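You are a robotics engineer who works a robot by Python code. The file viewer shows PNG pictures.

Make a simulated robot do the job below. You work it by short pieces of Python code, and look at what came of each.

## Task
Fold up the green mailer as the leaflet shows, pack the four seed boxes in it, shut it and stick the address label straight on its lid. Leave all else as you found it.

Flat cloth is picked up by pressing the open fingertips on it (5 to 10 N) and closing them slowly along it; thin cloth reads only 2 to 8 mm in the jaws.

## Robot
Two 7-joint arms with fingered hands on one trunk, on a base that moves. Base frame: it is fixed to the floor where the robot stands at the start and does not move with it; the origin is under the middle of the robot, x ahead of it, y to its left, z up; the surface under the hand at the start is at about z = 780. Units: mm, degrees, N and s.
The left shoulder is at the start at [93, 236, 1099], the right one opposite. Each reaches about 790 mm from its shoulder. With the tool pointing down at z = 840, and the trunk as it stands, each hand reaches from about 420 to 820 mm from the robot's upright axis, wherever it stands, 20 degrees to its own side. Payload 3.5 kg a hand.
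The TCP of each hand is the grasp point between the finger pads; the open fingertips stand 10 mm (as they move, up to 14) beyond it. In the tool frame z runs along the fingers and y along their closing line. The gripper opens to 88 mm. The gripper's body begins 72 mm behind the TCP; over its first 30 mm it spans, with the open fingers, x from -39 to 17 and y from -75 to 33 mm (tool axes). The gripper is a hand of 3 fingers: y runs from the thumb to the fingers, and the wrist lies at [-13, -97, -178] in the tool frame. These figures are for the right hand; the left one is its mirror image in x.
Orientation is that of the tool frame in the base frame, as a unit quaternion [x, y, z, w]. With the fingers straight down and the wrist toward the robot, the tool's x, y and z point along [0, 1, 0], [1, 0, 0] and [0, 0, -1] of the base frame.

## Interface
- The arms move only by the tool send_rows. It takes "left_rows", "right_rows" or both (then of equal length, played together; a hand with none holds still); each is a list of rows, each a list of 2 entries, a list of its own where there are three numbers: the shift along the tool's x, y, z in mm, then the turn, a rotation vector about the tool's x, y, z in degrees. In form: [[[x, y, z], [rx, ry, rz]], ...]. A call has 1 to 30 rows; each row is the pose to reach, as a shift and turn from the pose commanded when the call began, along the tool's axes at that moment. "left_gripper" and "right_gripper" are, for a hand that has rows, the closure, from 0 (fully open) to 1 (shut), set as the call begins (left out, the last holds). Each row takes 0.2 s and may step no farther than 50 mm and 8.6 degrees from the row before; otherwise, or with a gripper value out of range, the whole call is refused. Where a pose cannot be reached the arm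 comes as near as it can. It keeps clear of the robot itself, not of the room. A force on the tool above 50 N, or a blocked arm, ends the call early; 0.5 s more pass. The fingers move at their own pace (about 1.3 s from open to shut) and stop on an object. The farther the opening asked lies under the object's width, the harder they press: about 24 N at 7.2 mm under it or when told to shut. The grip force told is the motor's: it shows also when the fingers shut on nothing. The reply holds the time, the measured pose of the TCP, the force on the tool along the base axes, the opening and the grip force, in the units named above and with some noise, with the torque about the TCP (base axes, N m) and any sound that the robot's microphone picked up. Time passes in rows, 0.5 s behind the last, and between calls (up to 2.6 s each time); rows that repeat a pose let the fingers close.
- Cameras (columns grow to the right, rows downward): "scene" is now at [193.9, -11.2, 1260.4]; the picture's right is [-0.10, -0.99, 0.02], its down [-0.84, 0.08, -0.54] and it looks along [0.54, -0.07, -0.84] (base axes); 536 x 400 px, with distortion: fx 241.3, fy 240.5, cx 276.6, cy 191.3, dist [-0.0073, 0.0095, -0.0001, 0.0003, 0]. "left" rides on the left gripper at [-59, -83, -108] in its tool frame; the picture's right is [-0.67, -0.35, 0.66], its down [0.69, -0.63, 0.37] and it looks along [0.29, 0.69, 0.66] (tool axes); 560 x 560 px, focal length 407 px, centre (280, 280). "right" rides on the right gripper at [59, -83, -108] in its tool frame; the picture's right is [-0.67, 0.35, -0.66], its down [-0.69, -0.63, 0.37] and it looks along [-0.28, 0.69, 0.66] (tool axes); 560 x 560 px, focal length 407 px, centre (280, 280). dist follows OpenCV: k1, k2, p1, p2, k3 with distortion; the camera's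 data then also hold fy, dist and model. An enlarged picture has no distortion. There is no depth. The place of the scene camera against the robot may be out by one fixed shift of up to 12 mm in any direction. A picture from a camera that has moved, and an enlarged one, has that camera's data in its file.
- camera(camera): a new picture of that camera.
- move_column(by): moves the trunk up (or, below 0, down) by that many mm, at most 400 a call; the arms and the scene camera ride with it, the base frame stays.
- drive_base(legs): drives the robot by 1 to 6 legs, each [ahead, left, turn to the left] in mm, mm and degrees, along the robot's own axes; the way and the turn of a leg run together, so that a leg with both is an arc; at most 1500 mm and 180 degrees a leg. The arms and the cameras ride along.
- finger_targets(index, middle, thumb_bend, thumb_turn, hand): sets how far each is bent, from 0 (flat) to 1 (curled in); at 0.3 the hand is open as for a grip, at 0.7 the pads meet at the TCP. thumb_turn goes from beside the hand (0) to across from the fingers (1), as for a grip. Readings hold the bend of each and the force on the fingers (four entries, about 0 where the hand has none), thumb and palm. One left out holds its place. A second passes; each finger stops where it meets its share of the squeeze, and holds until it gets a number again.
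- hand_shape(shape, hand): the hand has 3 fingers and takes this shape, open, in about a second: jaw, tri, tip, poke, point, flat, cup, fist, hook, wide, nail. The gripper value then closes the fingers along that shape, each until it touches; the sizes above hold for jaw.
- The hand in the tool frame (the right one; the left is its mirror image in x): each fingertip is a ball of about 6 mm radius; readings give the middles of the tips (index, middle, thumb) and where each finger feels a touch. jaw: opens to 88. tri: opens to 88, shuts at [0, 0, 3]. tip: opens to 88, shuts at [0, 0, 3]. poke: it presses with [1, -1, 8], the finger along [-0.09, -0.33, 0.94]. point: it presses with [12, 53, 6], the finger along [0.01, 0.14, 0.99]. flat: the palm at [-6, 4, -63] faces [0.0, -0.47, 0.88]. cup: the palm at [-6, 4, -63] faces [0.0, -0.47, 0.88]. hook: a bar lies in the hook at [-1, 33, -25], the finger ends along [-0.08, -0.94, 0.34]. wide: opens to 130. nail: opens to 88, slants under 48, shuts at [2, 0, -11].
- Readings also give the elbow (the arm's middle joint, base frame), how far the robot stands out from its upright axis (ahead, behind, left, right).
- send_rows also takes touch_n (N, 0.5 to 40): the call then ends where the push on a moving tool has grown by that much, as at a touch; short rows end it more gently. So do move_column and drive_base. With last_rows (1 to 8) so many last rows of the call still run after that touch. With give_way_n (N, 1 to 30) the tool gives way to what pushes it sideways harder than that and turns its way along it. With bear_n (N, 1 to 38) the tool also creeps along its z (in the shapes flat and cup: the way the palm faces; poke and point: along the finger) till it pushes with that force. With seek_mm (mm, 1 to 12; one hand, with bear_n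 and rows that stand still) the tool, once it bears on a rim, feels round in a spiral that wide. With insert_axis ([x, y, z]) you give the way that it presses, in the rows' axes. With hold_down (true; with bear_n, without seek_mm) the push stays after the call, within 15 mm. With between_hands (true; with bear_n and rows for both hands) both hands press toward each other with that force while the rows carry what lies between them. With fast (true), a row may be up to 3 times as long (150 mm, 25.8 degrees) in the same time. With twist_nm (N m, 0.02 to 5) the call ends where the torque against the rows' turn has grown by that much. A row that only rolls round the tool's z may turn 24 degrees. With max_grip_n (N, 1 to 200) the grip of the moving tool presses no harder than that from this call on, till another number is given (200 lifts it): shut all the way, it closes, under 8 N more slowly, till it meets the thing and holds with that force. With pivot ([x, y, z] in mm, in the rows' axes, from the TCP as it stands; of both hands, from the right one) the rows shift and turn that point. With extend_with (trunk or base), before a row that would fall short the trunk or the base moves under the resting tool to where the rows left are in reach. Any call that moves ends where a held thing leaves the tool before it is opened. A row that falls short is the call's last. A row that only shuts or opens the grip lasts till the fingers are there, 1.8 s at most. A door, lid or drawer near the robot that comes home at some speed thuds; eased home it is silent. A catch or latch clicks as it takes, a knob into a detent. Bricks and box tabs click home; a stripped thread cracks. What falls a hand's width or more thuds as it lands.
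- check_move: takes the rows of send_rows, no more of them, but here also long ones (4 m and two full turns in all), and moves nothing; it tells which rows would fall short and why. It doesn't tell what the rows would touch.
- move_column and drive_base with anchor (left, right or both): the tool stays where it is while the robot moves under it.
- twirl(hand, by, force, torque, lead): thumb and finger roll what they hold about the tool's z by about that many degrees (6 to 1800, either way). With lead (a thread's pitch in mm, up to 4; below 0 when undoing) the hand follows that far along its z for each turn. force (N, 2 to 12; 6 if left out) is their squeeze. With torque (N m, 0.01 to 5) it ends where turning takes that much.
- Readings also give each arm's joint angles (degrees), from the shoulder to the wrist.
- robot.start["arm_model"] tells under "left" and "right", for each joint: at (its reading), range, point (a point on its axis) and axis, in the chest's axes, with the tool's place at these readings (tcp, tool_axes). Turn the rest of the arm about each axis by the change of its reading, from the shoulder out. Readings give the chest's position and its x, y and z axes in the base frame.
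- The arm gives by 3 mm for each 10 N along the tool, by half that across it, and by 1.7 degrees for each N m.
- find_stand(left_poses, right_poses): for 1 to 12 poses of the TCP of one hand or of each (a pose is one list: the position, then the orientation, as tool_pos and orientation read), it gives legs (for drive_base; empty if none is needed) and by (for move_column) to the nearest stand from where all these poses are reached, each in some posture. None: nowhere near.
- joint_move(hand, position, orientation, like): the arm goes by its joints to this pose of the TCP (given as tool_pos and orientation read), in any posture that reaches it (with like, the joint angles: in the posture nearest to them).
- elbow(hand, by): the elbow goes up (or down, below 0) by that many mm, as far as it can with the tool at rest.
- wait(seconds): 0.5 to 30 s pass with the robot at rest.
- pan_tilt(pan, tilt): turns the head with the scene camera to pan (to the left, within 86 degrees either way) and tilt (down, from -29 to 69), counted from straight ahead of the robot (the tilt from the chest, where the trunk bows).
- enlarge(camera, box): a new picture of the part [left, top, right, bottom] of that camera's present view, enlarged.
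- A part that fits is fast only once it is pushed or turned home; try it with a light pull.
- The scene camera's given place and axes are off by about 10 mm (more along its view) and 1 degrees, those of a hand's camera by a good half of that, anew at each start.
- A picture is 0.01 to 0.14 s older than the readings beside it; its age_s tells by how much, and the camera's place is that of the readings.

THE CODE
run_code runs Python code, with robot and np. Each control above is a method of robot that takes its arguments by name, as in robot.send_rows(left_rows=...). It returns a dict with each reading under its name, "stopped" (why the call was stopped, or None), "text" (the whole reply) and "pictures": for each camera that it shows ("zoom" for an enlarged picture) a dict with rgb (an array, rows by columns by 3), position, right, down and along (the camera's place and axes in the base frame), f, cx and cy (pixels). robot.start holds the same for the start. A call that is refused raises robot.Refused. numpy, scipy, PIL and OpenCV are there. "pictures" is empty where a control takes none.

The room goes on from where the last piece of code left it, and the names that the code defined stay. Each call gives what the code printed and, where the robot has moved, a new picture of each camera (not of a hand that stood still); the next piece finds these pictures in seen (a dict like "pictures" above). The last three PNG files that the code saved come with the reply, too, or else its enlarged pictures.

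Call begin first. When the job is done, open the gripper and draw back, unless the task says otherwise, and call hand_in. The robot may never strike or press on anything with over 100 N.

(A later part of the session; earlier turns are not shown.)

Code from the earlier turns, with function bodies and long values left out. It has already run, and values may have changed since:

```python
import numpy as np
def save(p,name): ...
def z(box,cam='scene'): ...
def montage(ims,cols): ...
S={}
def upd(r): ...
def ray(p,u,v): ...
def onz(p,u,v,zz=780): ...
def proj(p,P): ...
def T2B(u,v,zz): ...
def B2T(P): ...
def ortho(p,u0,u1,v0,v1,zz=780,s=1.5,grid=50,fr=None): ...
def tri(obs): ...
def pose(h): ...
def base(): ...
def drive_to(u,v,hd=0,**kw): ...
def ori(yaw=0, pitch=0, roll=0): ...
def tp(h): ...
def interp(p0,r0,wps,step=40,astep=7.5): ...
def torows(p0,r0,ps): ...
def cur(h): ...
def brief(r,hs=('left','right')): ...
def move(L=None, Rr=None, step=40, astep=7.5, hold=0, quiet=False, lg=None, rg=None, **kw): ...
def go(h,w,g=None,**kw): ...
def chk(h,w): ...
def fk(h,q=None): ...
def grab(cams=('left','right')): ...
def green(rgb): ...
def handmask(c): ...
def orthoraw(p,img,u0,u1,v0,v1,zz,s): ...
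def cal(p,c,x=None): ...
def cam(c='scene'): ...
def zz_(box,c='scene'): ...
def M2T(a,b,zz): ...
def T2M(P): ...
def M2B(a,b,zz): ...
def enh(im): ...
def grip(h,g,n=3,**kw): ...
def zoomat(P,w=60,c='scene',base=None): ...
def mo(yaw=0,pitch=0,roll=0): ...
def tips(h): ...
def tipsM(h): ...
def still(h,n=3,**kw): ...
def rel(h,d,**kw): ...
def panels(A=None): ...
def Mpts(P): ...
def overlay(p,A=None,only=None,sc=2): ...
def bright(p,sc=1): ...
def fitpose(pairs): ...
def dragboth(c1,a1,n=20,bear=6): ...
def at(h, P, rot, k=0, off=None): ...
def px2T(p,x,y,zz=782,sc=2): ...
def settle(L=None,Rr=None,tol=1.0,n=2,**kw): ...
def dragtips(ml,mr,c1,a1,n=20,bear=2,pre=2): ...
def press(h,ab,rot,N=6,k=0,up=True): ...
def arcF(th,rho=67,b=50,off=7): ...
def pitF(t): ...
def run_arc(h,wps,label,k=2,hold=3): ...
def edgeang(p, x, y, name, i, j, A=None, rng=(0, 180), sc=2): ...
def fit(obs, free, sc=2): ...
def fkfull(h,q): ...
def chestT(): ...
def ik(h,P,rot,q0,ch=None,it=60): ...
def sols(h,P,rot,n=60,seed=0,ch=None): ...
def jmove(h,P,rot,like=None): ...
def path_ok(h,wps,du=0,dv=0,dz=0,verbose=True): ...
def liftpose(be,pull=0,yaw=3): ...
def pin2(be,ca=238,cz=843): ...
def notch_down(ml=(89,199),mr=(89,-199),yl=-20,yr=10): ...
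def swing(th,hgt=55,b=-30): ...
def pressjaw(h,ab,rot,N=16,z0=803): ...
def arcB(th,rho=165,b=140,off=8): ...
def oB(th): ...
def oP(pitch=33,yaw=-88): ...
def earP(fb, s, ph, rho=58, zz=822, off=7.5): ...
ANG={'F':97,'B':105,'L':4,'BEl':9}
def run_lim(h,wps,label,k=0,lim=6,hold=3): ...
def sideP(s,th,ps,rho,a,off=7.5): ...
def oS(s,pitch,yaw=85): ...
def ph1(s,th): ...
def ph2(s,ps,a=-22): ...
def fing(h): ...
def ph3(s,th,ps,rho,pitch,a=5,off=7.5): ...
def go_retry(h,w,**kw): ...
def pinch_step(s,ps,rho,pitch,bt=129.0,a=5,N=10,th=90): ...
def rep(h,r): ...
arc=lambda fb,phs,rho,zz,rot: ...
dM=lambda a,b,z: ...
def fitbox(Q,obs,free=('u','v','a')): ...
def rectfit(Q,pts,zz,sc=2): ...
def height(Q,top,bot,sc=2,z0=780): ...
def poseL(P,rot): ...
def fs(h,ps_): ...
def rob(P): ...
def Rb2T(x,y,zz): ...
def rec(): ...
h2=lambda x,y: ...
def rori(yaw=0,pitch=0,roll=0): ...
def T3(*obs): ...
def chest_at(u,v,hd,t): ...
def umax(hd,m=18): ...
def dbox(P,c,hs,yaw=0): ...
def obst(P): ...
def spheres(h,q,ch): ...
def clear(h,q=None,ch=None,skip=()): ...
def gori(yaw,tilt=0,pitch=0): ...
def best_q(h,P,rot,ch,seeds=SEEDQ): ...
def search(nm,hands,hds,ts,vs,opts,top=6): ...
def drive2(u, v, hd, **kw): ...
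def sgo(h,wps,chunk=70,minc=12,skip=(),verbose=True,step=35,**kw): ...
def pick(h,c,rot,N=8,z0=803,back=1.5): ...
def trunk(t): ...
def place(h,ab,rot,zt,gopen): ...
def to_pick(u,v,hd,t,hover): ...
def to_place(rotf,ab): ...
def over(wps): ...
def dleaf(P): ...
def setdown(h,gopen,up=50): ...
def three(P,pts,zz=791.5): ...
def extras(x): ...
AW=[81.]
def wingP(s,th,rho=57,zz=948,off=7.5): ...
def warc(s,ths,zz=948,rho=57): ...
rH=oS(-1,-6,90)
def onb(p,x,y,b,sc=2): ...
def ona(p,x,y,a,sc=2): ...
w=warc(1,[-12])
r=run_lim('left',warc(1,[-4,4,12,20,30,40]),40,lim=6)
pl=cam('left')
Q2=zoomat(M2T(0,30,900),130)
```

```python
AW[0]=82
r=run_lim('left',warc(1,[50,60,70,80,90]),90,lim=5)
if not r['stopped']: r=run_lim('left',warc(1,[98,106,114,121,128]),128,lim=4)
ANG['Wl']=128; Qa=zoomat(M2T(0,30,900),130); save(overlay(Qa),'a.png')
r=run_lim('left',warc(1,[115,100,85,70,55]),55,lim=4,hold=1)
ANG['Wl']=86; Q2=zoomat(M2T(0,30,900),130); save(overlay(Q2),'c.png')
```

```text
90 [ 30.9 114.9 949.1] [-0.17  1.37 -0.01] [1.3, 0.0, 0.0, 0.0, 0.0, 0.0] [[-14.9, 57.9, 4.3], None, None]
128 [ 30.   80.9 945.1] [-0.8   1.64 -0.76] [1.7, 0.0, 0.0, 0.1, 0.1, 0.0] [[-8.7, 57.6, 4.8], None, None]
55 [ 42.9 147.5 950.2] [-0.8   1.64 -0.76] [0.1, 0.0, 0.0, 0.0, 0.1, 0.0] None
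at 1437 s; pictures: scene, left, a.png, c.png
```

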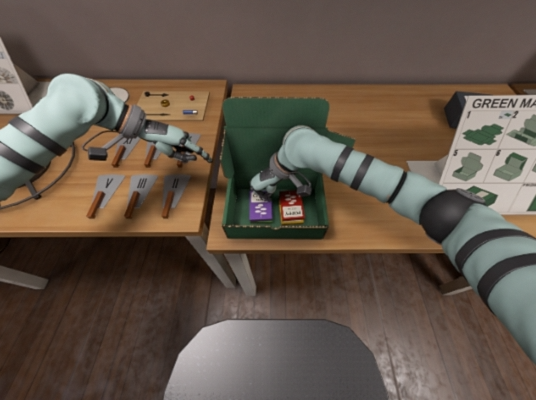

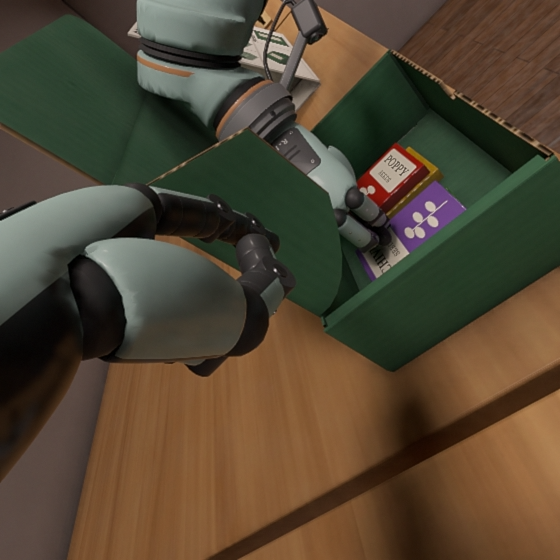

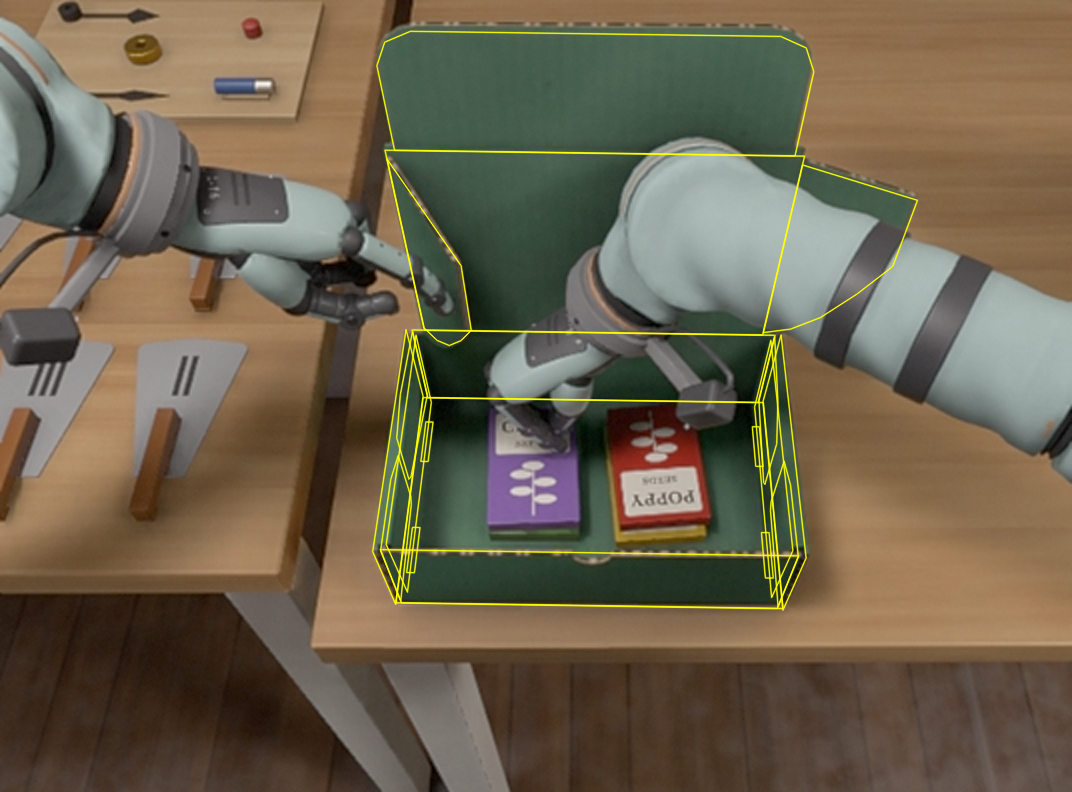

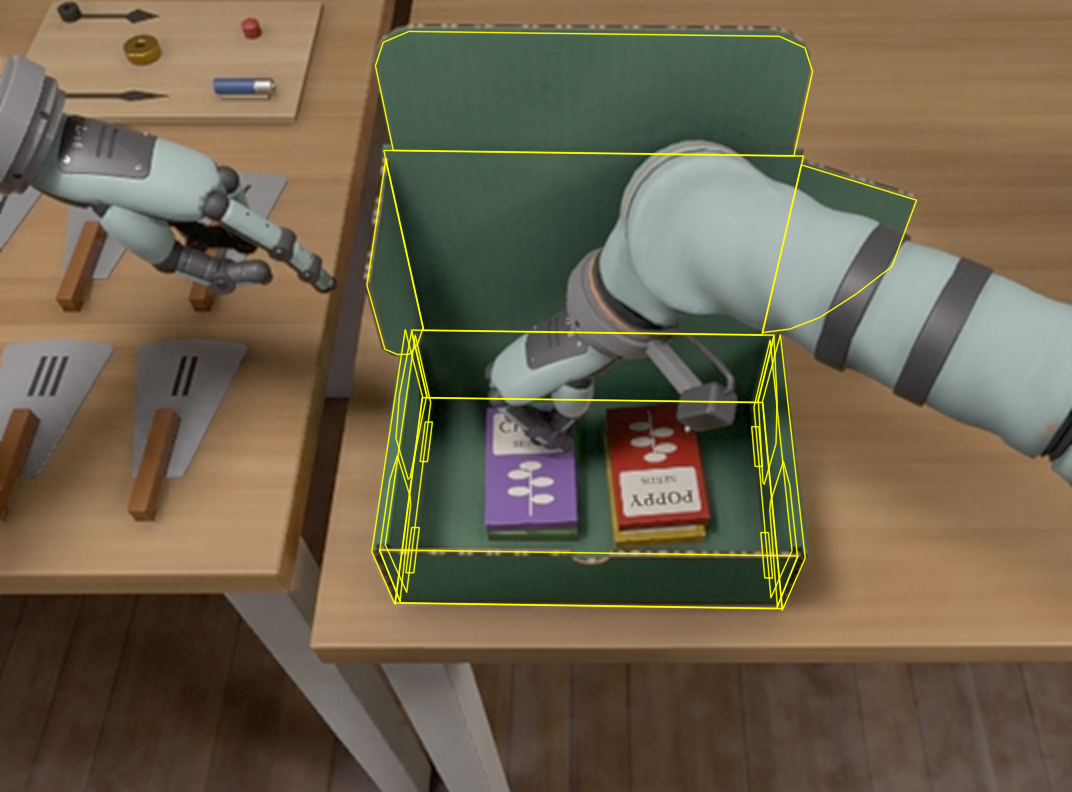

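```python
r=run_lim('left',warc(1,[70,85,100,112,122,128,131]),131,lim=4)
r=run_lim('left',warc(1,[115,100,85,70,55]),55,lim=4,hold=1)
go('left',[(M2T(10,260,950),oS(1,9,80))],quiet=True)
rel('right',(0,0,15),quiet=True)
sgo('right',[(M2T(-5,10,860),rH),(M2T(-30,-10,905),rH),(M2T(-50,-200,930),oS(-1,9,80)),(M2T(0,-260,950),oS(-1,9,80))],chunk=100,minc=-50,skip=('tray',),verbose=False)
ANG['Wl']=88; Q2=zoomat(M2T(0,0,900),130); save(overlay(Q2),'c.png'); pl=cam('left'); save(overlay(pl),'a.png')
```

```text
131 [ 31.8  77.7 948. ] [-0.83  1.9  -0.3 ] [1.5, 0.1, 0.0, 0.0, 0.1, 0.1] [[-8.4, 58.8, 4.2], None, None]
55 [ 40.  146.3 946.4] [-0.83  1.9  -0.3 ] [0.0, 0.1, 0.0, 0.1, 0.0, 0.0] None
[374. 330. 950.] [35.0, 72.0, -28.0, 104.0, 134.0, -76.0, -34.0] {'leaf': 113, 'disp': 415, 'wall': 569, 'table': 226, 'lid': 90} err 1.9
at 1455 s; pictures: scene, right, left, c.png, a.png
```

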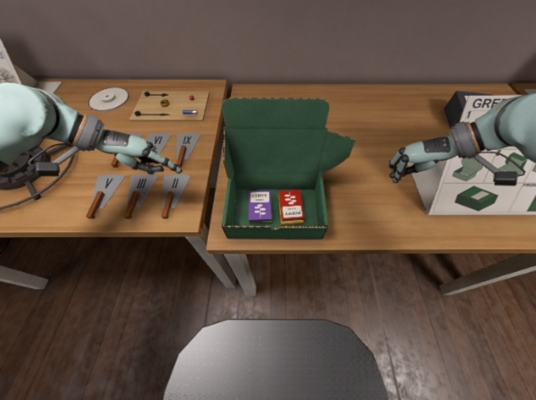

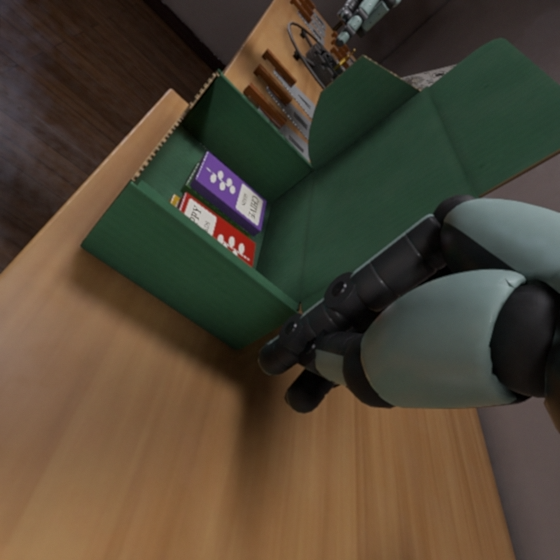

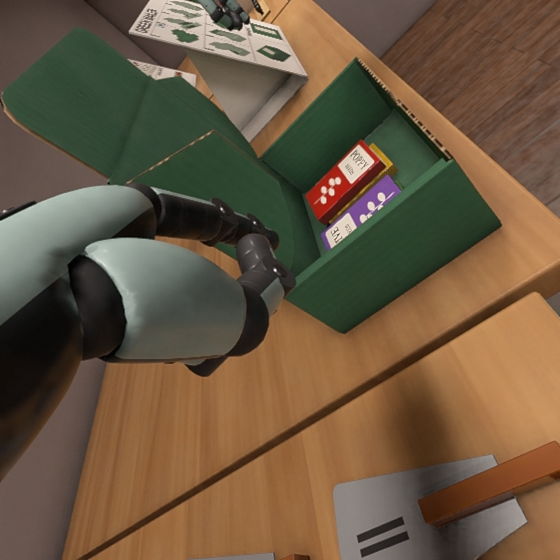

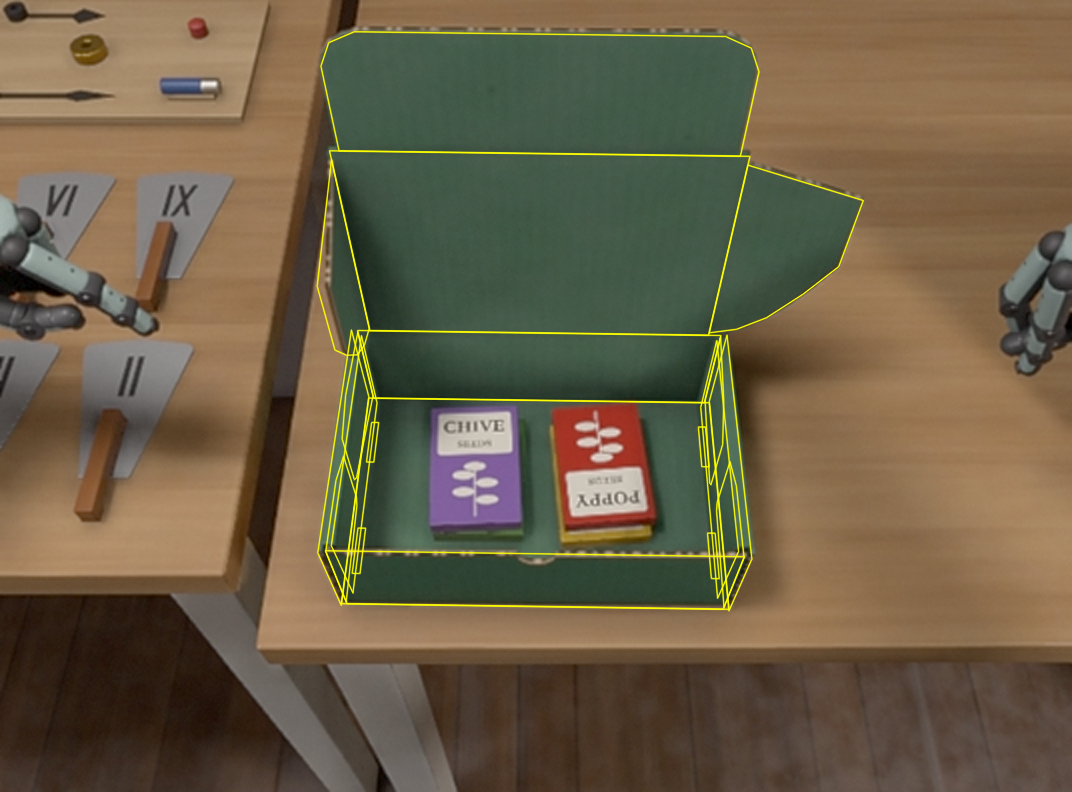

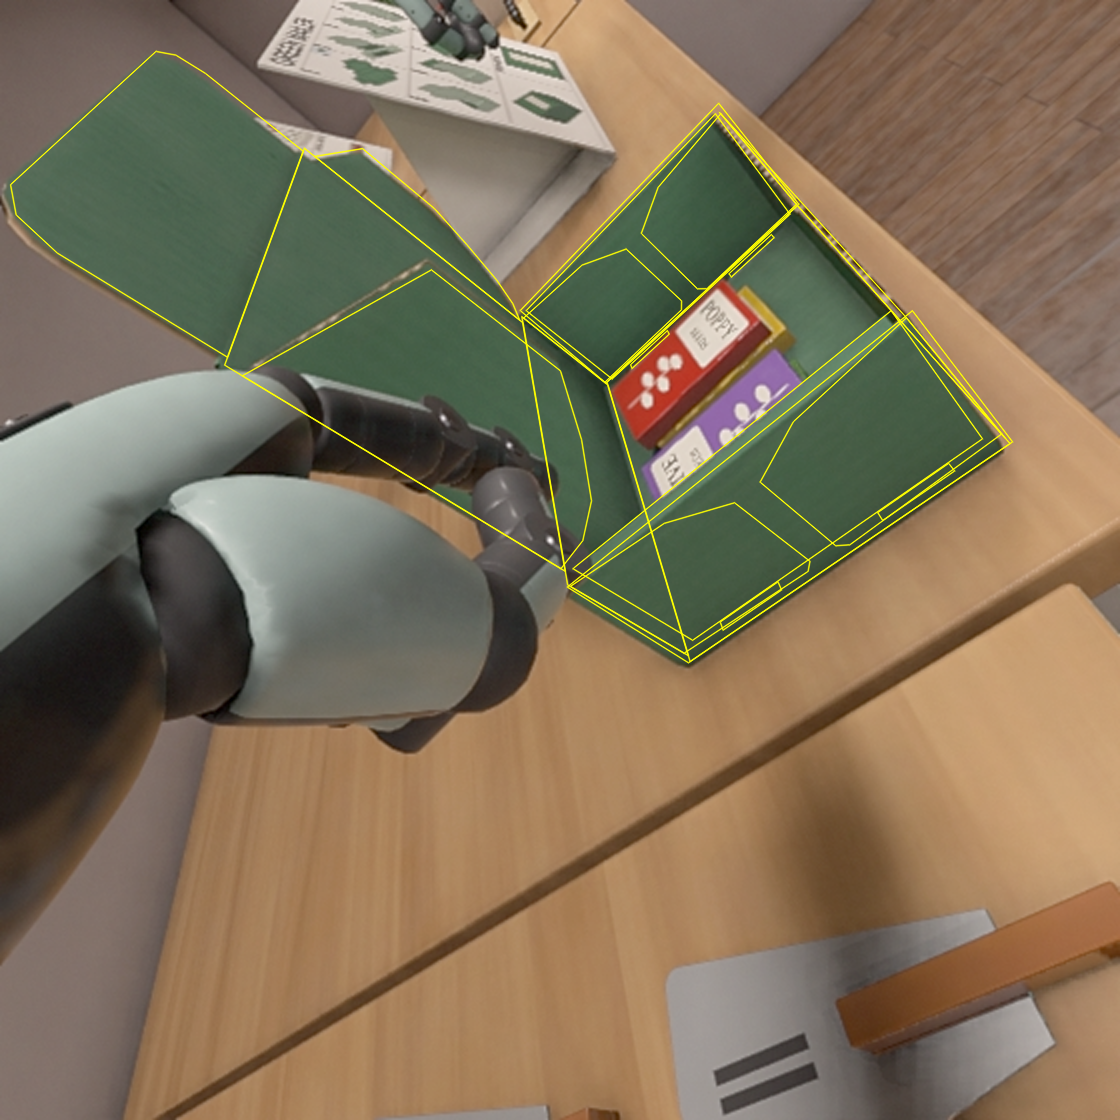

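```python
ANG['Wl']=91
def wingclear(h,q,ch,s=1):
    C,c=ch; p,Rm,pts,axs=fkfull(h,q); W=(C@pts.T).T+c
    E=np.array([M2T(81-68*t,s*108,1003-24*t) for t in np.linspace(0,1,8)]+[M2T(13,s*108,zz) for zz in(960,940,923)]); best=999
    for a,b,r_ in((W[3],W[5],52),(W[5],W[6],48)):
        e=b-a; t=np.clip((E-a)@e/(e@e),0,1); best=min(best,(np.linalg.norm(E-a-t[:,None]*e,axis=1)-r_).min())
    return round(best)
for v in(585,480,400):
  for t in(-248,-330):
    ch=chest_at(-70,v,0,t); row=[]
    for pit in(-6,-14):
      for q0 in([57,22,-56,79,92,-76,-13],[90,50,-100,80,70,-50,30],[110,60,-125,80,50,-45,60]):
        q,ok,pts=ik('left',M2T(26,-24,815),oS(1,pit,90),q0,ch,it=80); row.append((pit,ok,wingclear('left',q,ch),int(pts[3][2]),int(q[3])))
    print(v,t,row)
```

```text
585 -248 [(-6, True, -24, 1010, 77), (-6, True, -10, 1124, 78), (-6, True, 4, 1236, 77), (-14, True, -8, 1025, 75), (-14, True, 12, 1134, 75), (-14, True, 19, 1171, 75)]
585 -330 [(-6, True, -8, 1075, 54), (-6, True, -4, 1142, 55), (-6, True, 4, 1221, 54), (-14, True, 14, 1087, 51), (-14, True, 21, 1152, 52), (-14, True, 31, 1222, 51)]
480 -248 [(-6, True, -19, 1014, 87), (-6, True, -6, 1137, 87), (-6, True, 4, 1247, 86), (-14, True, -2, 1025, 86), (-14, True, 18, 1152, 87), (-14, False, 32, 1254, 85)]
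480 -330 [(-6, True, -6, 1072, 65), (-6, True, -1, 1155, 66), (-6, True, 4, 1242, 65), (-14, True, 16, 1081, 66), (-14, True, 24, 1169, 66), (-14, True, 32, 1248, 65)]
400 -248 [(-6, True, -12, 1025, 88), (-6, True, -2, 1145, 89), (-6, True, 4, 1247, 88), (-14, True, 7, 1034, 89), (-14, True, 22, 1159, 90), (-14, True, 32, 1255, 89)]
400 -330 [(-6, True, -1, 1079, 68), (-6, True, 1, 1161, 68), (-6, True, 4, 1245, 67), (-14, True, 21, 1086, 69), (-14, True, 28, 1178, 70), (-14, True, 32, 1254, 69)]
at 1455 s; pictures: none, as the robot has not moved
```

```python
trunk(-330)
go('left',[(M2T(-130,200,1010),mo(-70,0))],quiet=True)
upd(robot.hand_shape(shape='jaw',hand='left')); grip('left',1.0,7,max_grip_n=24)
grip('right',0.0,6); upd(robot.hand_shape(shape='point',hand='right'))
go('right',[(M2T(-20,-230,1000),oS(-1,9,80))],quiet=True)
drive2(-70,535,0); upd(robot.pan_tilt(pan=5,tilt=55))
rH=oS(1,-14,90)
for w in[(M2T(-100,20,950),mo(-80,-10)),(M2T(-45,-22,890),rH),(M2T(-25,-22,835),rH),(M2T(0,-22,828),rH)]:
    sgo('left',[w],chunk=100,minc=-50,skip=('tray',),verbose=False); print('   wing',wingclear('left',np.array(S['left_joint angles']),chestT()))
Q2=zoomat(M2T(0,0,900),130); save(overlay(Q2),'c.png')
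```

```text
trunk None [-330.0, 124.0] [ 389.  850. 1030.] [ 377.  329. 1026.]
drive None (array([-70.68966961, 539.31082931]), np.float64(-0.29999999999999716))
[280. 609. 949.] [47.0, 46.0, -56.0, 119.0, 90.0, -83.0, 17.0] {'leaf': 427, 'disp': 716, 'wall': 657, 'table': 225, 'lid': 128} err 2.4
   wing 119
[330. 567. 889.] [51.0, 31.0, -60.0, 95.0, 91.0, -83.0, -2.0] {'leaf': 354, 'disp': 637, 'wall': 595, 'table': 164, 'lid': 66} err 2.4
   wing 79
[354. 564. 835.] [49.0, 25.0, -60.0, 81.0, 88.0, -77.0, -14.0] {'leaf': 338, 'disp': 615, 'wall': 571, 'table': 111, 'lid': 41} err 2.9
   wing 41
[377. 567. 828.] [50.0, 23.0, -59.0, 74.0, 89.0, -76.0, -20.0] {'leaf': 337, 'disp': 606, 'wall': 549, 'table': 103, 'lid': 20} err 1.4
   wing 28
at 1482 s; pictures: scene, right, left, c.png
```

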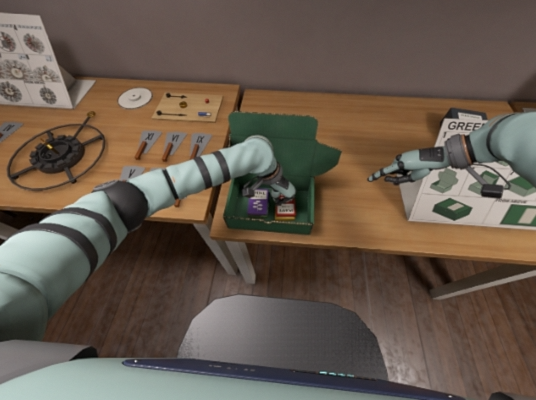

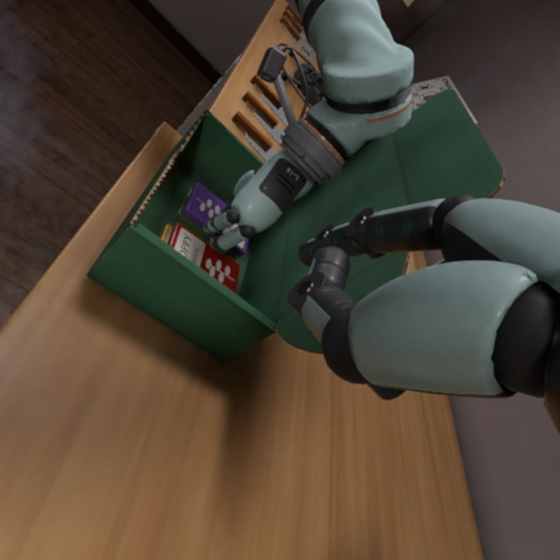

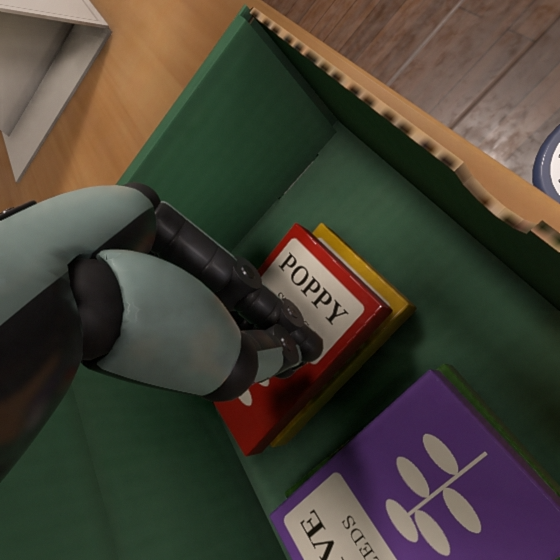

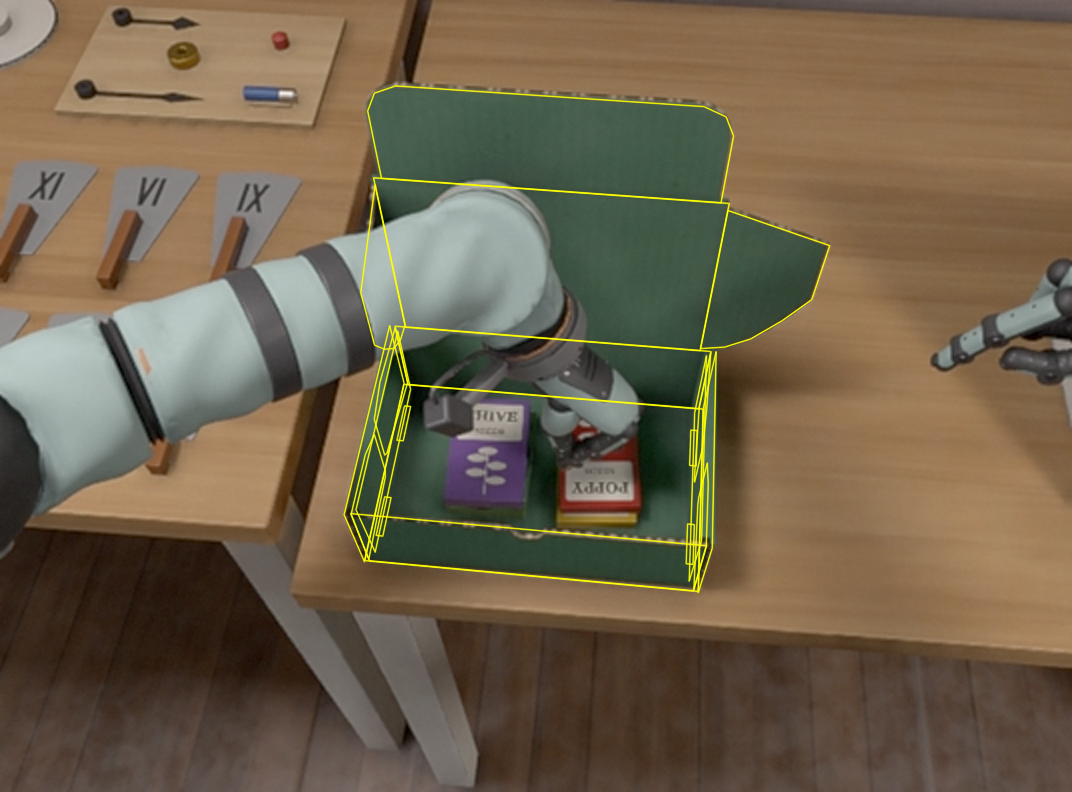

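```python
r=upd(robot.elbow(hand='left',by=60)); extras(r)
def vpress(h,ab,rot,z0,N=13):
    w=(M2T(*ab,z0),rot); go(h,w,quiet=True,step=10); settle(**{'L' if h=='left' else 'Rr':w})
    p,rr=tp(h); r=upd(robot.send_rows(**{h+'_rows':torows(p,rr,interp(p,rr,[(p+[0,0,-18],rr)],2))},touch_n=3))
    for i in range(5):
        p,rr=cur(h)
        r=upd(robot.send_rows(**{h+'_rows':[torows(p,rr,[(p+[0,0,-2.5],rr)])[0]]*3})); F=B2T(S[h+'_mean force'])
        if F[2]>N-1.5: break
    print('press',T2M(tp(h)[0]).round(1),F.round(1),tipsM(h).tolist(),i)
vpress('left',(26,-27),rH,826); print('wing',wingclear('left',np.array(S['left_joint angles']),chestT()))
w=warc(-1,[-12]); path_ok('right',warc(-1,[-12,40,90,130]))
sgo('right',[(w[0][0]+dM(-40,-35,0),w[0][1]),(w[0][0]+dM(3,-30,0),w[0][1]),w[0]],chunk=50,skip=('lid',),verbose=False,minc=20); settle(Rr=w[0])
pr=cam('right'); save(overlay(pr),'a.png')
Q2=zoomat(M2T(0,-30,900),130); save(overlay(Q2),'c.png')
```

```text
press [ 26.  -29.3 814. ] [-1.8  3.2 20.4] [[21.0, -26.0, 813.9], [33.5, -28.6, 810.9], [27.0, -29.5, 814.0]] 2
wing 22
True [ 54.  35. -38.  54. 124. -85. -50.] margin 40.0 elb [ 206.  181. 1128.]
True [ 46.  42. -39.  74. 121. -79. -42.] margin 43.0 elb [ 170.  139. 1112.]
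True [ 41.  44. -42.  91. 106. -66. -26.] margin 53.0 elb [ 151.  125. 1103.]
True [ 43.  41. -46.  92.  96. -62. -15.] margin 52.0 elb [ 163.  143. 1098.]
[483. 371. 941.] [53.0, 35.0, -38.0, 56.0, 123.0, -85.0, -49.0] {'leaf': 48, 'disp': 363, 'wall': 452, 'table': 217, 'tray': 168} err 1.6
at 1496 s; pictures: scene, right, left, a.png, c.png
```

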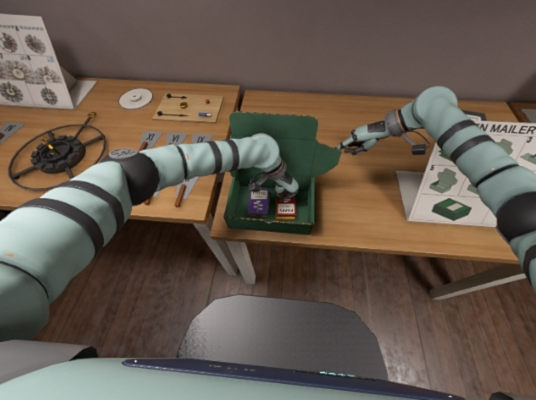

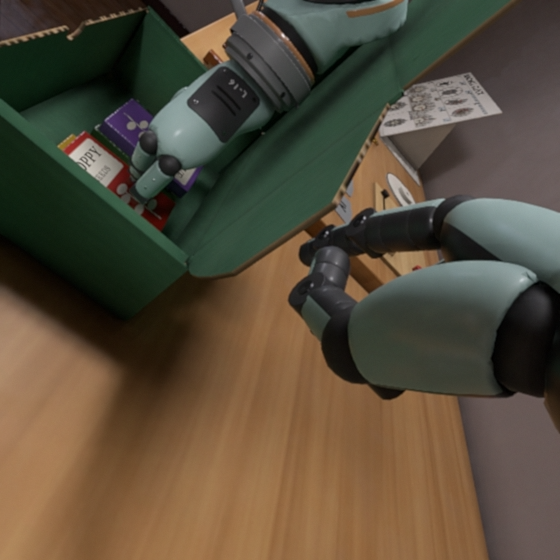

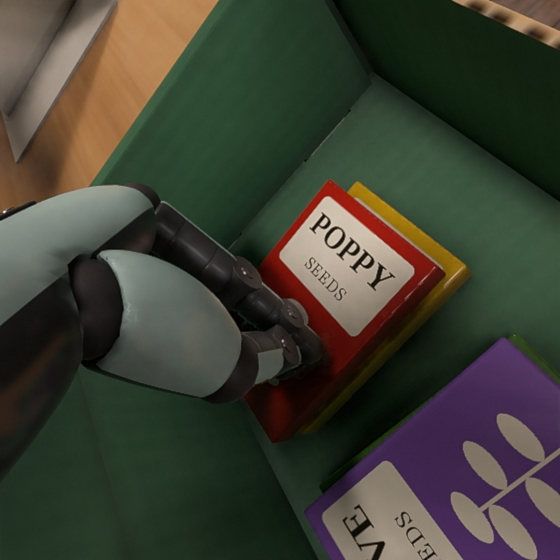

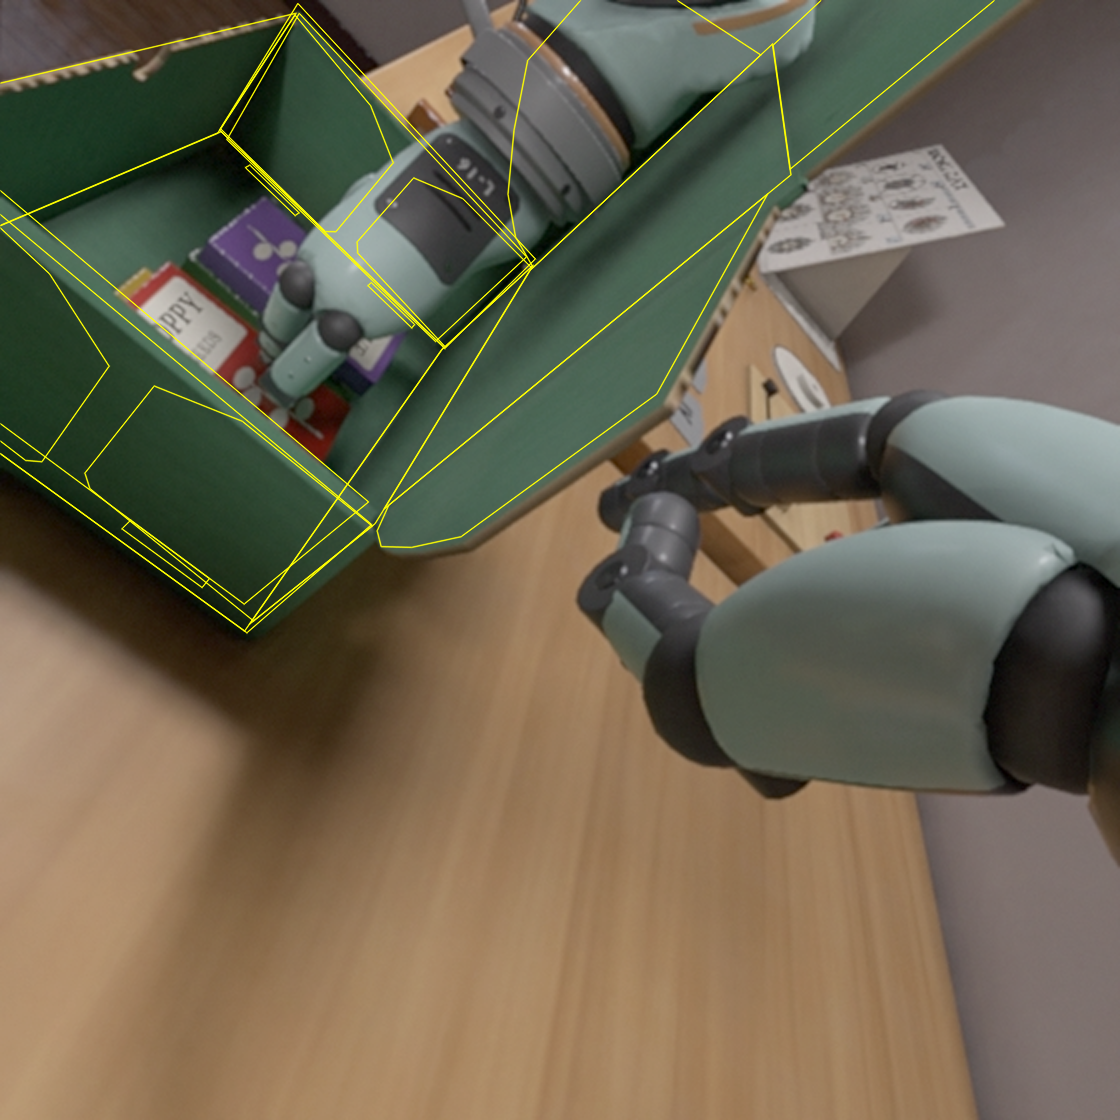

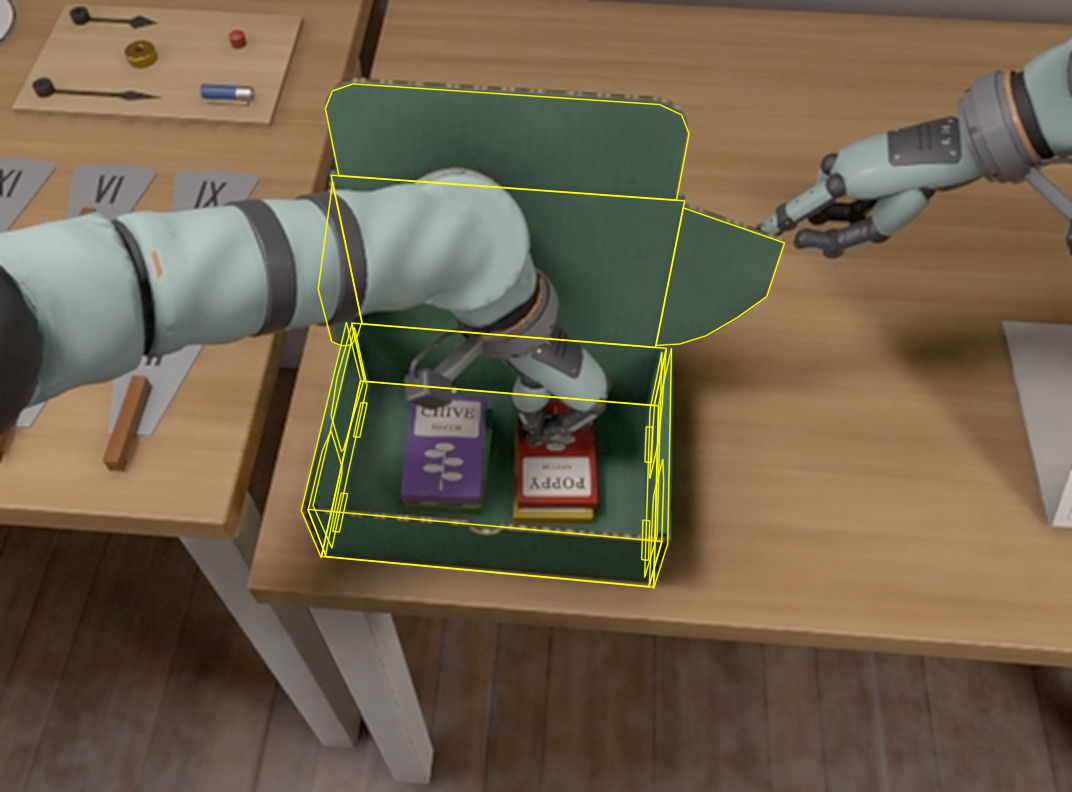

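```python
AW[0]=82
r=run_lim('right',warc(-1,[-4,4,12,20,30,40]),40,lim=5)
if not r['stopped']: r=run_lim('right',warc(-1,[50,60,70,80,90]),90,lim=5)
ANG['Wr']=90; Qa=zoomat(M2T(0,-30,900),130); save(overlay(Qa),'a.png')
if not r['stopped']: r=run_lim('right',warc(-1,[98,106,114,121,128]),128,lim=3)
ANG['Wr']=128; Qb=zoomat(M2T(0,-30,900),130); save(overlay(Qb),'b.png')
r=run_lim('right',warc(-1,[115,100,85,70,55]),55,lim=4,hold=1)
ANG['Wr']=86; Q2=zoomat(M2T(0,-30,900),130); save(overlay(Q2),'c.png')
```

```text
40 [  51.7 -161.4  946.5] [ 1.98 -0.65  0.38] [2.1, 0.1, 0.1, 0.0, 0.0, 0.0] [[15.6, 57.5, -2.5], None, None]
90 [  24.5 -116.9  952.4] [ 0.55 -1.3   0.41] [1.5, 0.1, 0.0, 0.1, 0.0, 0.0] [[16.1, 58.4, 4.8], None, None]
128 [ 33.3 -81.  944.9] [-0.35 -2.14  0.29] [1.9, 0.0, 0.0, 0.1, 0.0, 0.0] [[8.4, 59.1, 4.2], None, None]
55 [  38.4 -147.5  949.3] [-0.35 -2.14  0.29] [0.0, 0.0, 0.0, 0.0, 0.1, 0.0] None
at 1508 s; pictures: scene, right, a.png, b.png, c.png
```

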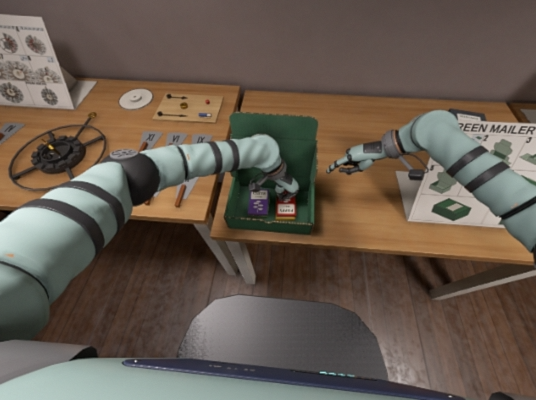

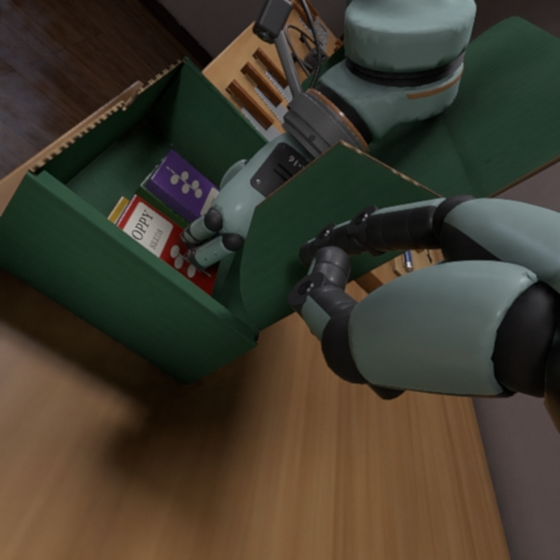

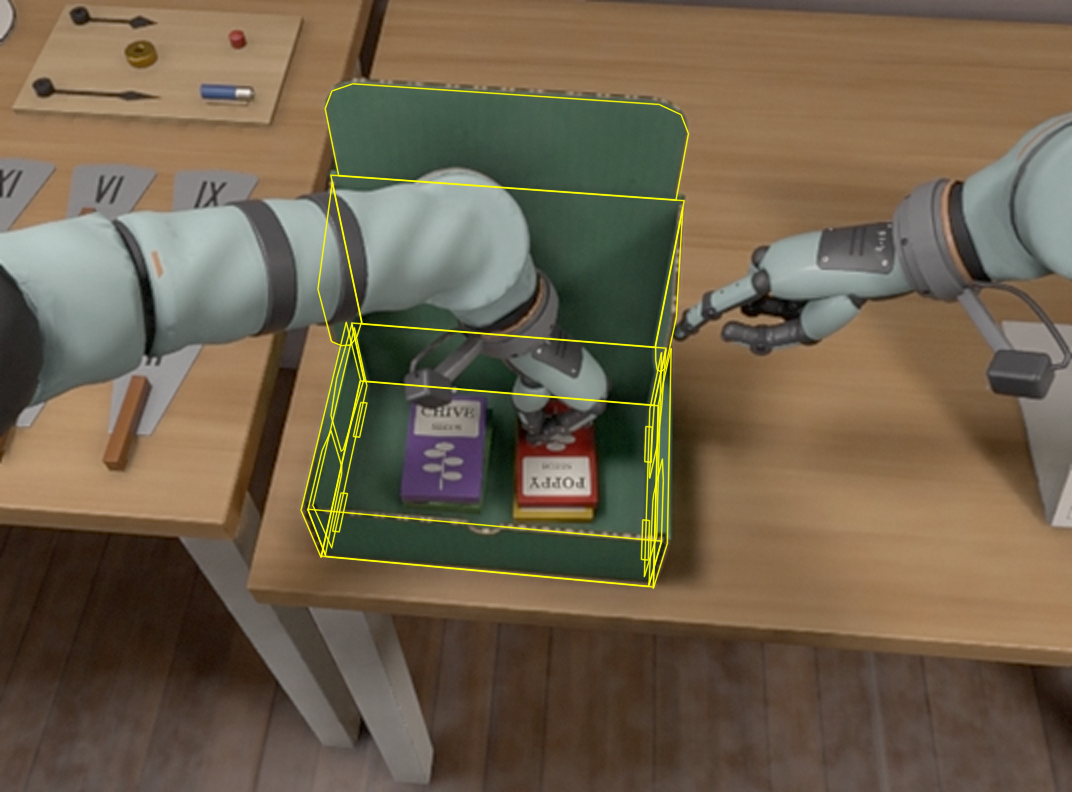

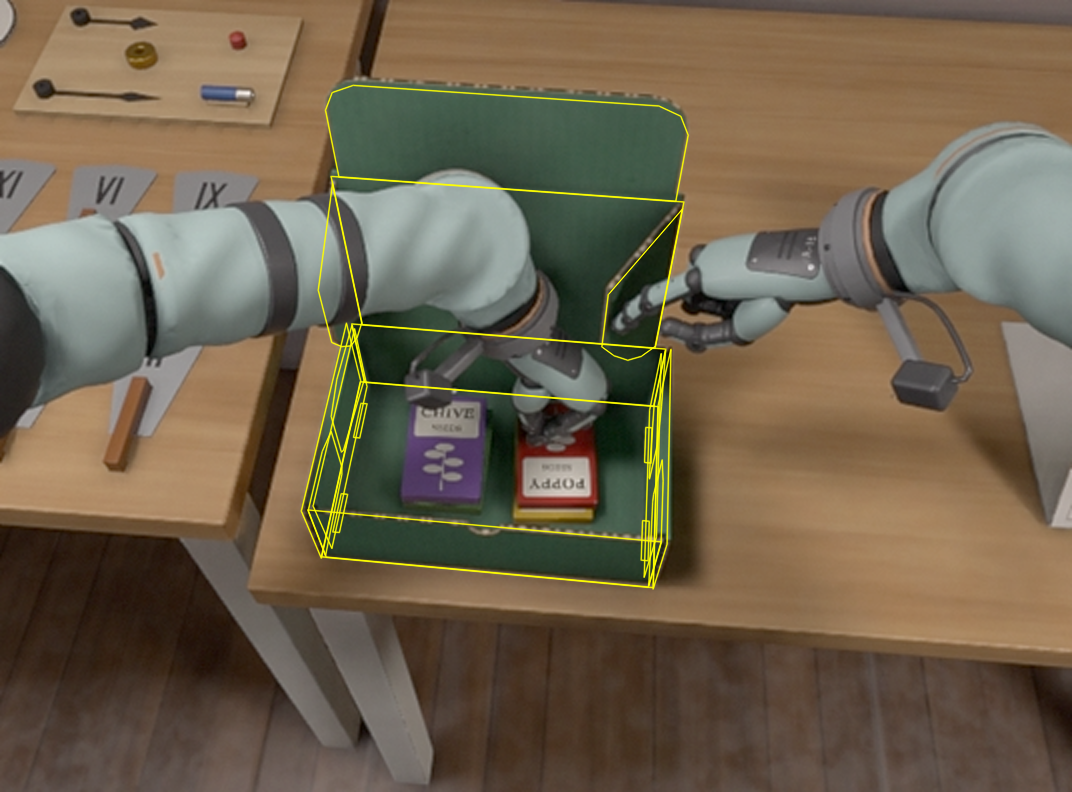

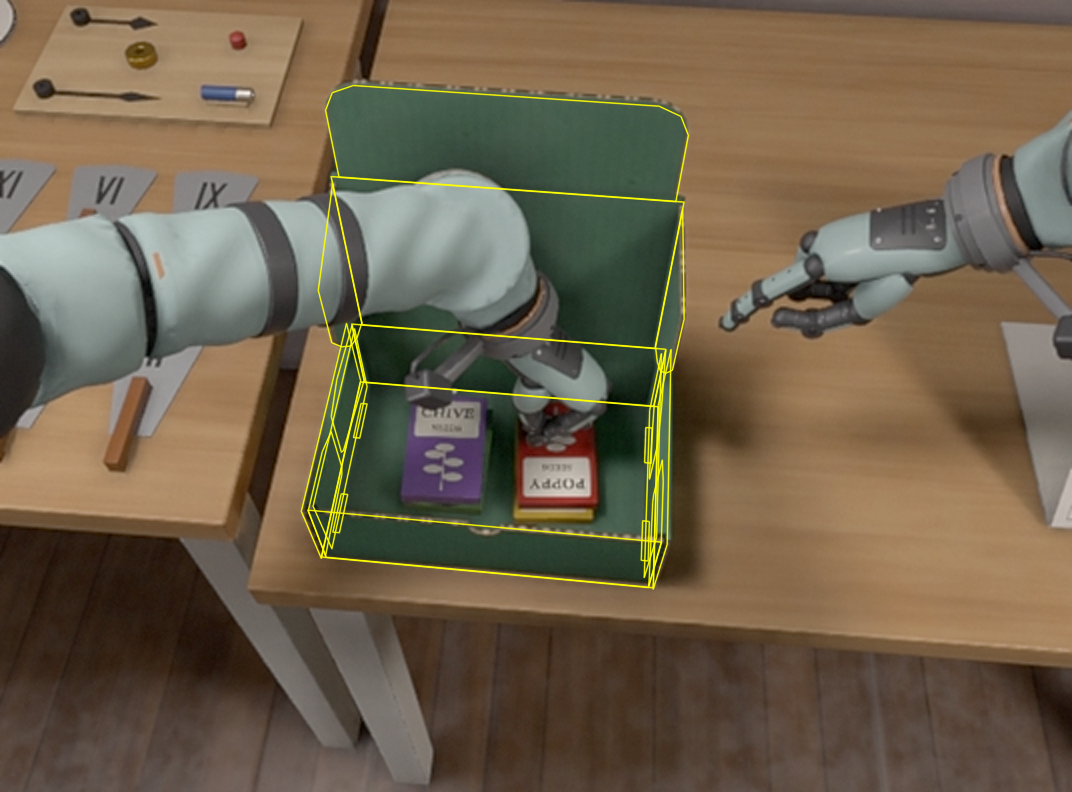

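```python
ANG['Wr']=87
def tuckpose(th,lead,r=52,b=-30,lean=None):
    # lid leans back by 'lean' so that the pinch stays nearly over the hinge
    if lean is None: lean=0.6*np.degrees(np.arctan2(r*np.sin(np.radians(th)),150+r*np.cos(np.radians(th))))
    l=np.radians(lean+1.5); d=np.radians(th)-l
    Cq=np.array([79.7+150*np.sin(l),857+150*np.cos(l)]); Pq=Cq+r*np.array([-np.sin(d),np.cos(d)])
    rot=mo(0,np.degrees(d)+lead); return (M2T(Pq[0],b,Pq[1])-rot.apply([0,0,3.3]),rot)
seqT=[(0,10),(15,22),(30,22),(45,20),(60,15),(75,10),(90,3),(106,-5)]
for u,v,t in((-70,539,-330),(-200,600,-248),(-200,700,-174),(-250,750,-120),(-150,800,-174)):
    ch=chest_at(u,v,0,t); q=np.array([60,60,-50,100,90,-70,20.]); print(u,v,t)
    for th,ld_ in seqT:
        P,rot=tuckpose(th,ld_); q,ok,pts=ik('right',P,rot,q,ch,it=120)
        if th in(0,45,90,106): print('   ',th,ok,q.round(),pts[3].round())
```

```text
-70 539 -330
    0 True [  73.   23.  -61.   94.   64. -109.  111.] [ 261.  272. 1183.]
    45 True [  64.   22.  -84.  101.    7. -117.  138.] [ 236.  265. 1124.]
    90 True [  57.   14.  -94.   81.  -17. -123.  155.] [ 212.  293. 1082.]
    106 True [  55.   10.  -95.   70.  -23. -126.  162.] [ 199.  310. 1066.]
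-200 600 -248
    0 True [ 88.  30. -56.  72.  70. -93.  86.] [ 164.  325. 1166.]
    45 True [ 72.  34. -70.  96.   4. -90. 120.] [ 140.  279. 1087.]
    90 True [ 65.  28. -78.  82. -28. -96. 142.] [ 124.  300. 1037.]
    106 True [ 63.  23. -79.  72. -36. -99. 151.] [ 118.  318. 1021.]
-200 700 -174
    0 True [ 94.  50. -52.  85.  85. -99.  83.] [ 165.  338. 1128.]
    45 True [ 73.  56. -57. 115.  13. -86. 110.] [ 127.  284. 1042.]
    90 True [ 63.  50. -64. 107. -28. -87. 129.] [113. 293. 984.]
    106 True [ 61.  47. -66. 101. -39. -89. 138.] [111. 303. 966.]
-250 750 -120
    0 True [105.  53. -49.  73.  90. -99.  70.] [ 137.  388. 1093.]
    45 True [ 79.  64. -47. 111.  21. -75.  99.] [  89.  311. 1005.]
    90 True [ 65.  58. -49. 108. -26. -72. 120.] [ 74. 316. 935.]
    106 True [ 63.  54. -50. 103. -40. -73. 129.] [ 72. 324. 914.]
-150 800 -174
    0 True [ 85.  69. -47. 101.  91. -95.  79.] [ 153.  349. 1128.]
    45 True [ 54.  73. -41. 128.  11. -75. 107.] [  89.  304. 1044.]
    90 True [ 40.  63. -44. 120. -38. -74. 127.] [ 70. 319. 969.]
    106 True [ 38.  59. -46. 114. -52. -76. 136.] [ 68. 331. 947.]
at 1508 s; pictures: none, as the robot has not moved
```

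```python
sgo('right',[(M2T(-20,-220,970),oS(-1,9,80)),(M2T(-110,-220,1000),mo(60,0))],chunk=80,verbose=False)
upd(robot.hand_shape(shape='jaw',hand='right')); grip('right',0.6,4)
rel('left',(0,0,14),quiet=True)
for w in[(M2T(-25,-22,840),rH),(M2T(-45,-22,890),rH),(M2T(-110,30,950),mo(-80,-10)),(M2T(-100,170,990),oS(1,0,80))]:
    sgo('left',[w],chunk=100,minc=-50,skip=('tray',),verbose=False)
grip('left',0.0,8); grip('left',0.64,5); print(S['left_finger_gap'],S['left_fingertips'])
drive2(-180,615,0); trunk(-230); upd(robot.pan_tilt(pan=0,tilt=38))
Q2=zoomat(M2T(0,0,920),120); save(overlay(Q2),'c.png'); pr=cam('right'); save(overlay(pr),'a.png')
```

```text
[ 264.  369. 1001.] [31.0, 69.0, -39.0, 135.0, 85.0, -68.0, 25.0] {'leaf': 269, 'disp': 569, 'wall': 688, 'table': 277, 'tray': 218, 'lid': 173} err 1.4
[351. 570. 839.] [62.0, 32.0, -82.0, 83.0, 96.0, -58.0, -14.0] {'leaf': 346, 'disp': 623, 'wall': 576, 'table': 113, 'lid': 47} err 4.6
[333. 563. 890.] [67.0, 36.0, -82.0, 94.0, 96.0, -62.0, -4.0] {'leaf': 349, 'disp': 632, 'wall': 593, 'table': 163, 'lid': 64} err 3.4
[269. 621. 951.] [66.0, 55.0, -80.0, 122.0, 88.0, -60.0, 17.0] {'leaf': 440, 'disp': 730, 'wall': 664, 'table': 225, 'lid': 136} err 2.6
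[282. 762. 989.] [54.0, 85.0, -69.0, 122.0, 120.0, -47.0, -33.0] {'leaf': 588, 'disp': 865, 'wall': 656, 'table': 266, 'lid': 154} err 4.3
32.3 [[-5.3, 22.4, 3.0], [9.1, 22.0, 2.7], [-0.4, -22.5, 1.3]]
drive None (array([-182.91924963,  610.15863357]), np.float64(-0.1999999999999993))
trunk None [-230.0, 225.0] [169. 837. 886.] [151. 447. 899.]
at 1534 s; pictures: scene, right, left, c.png, a.png
```

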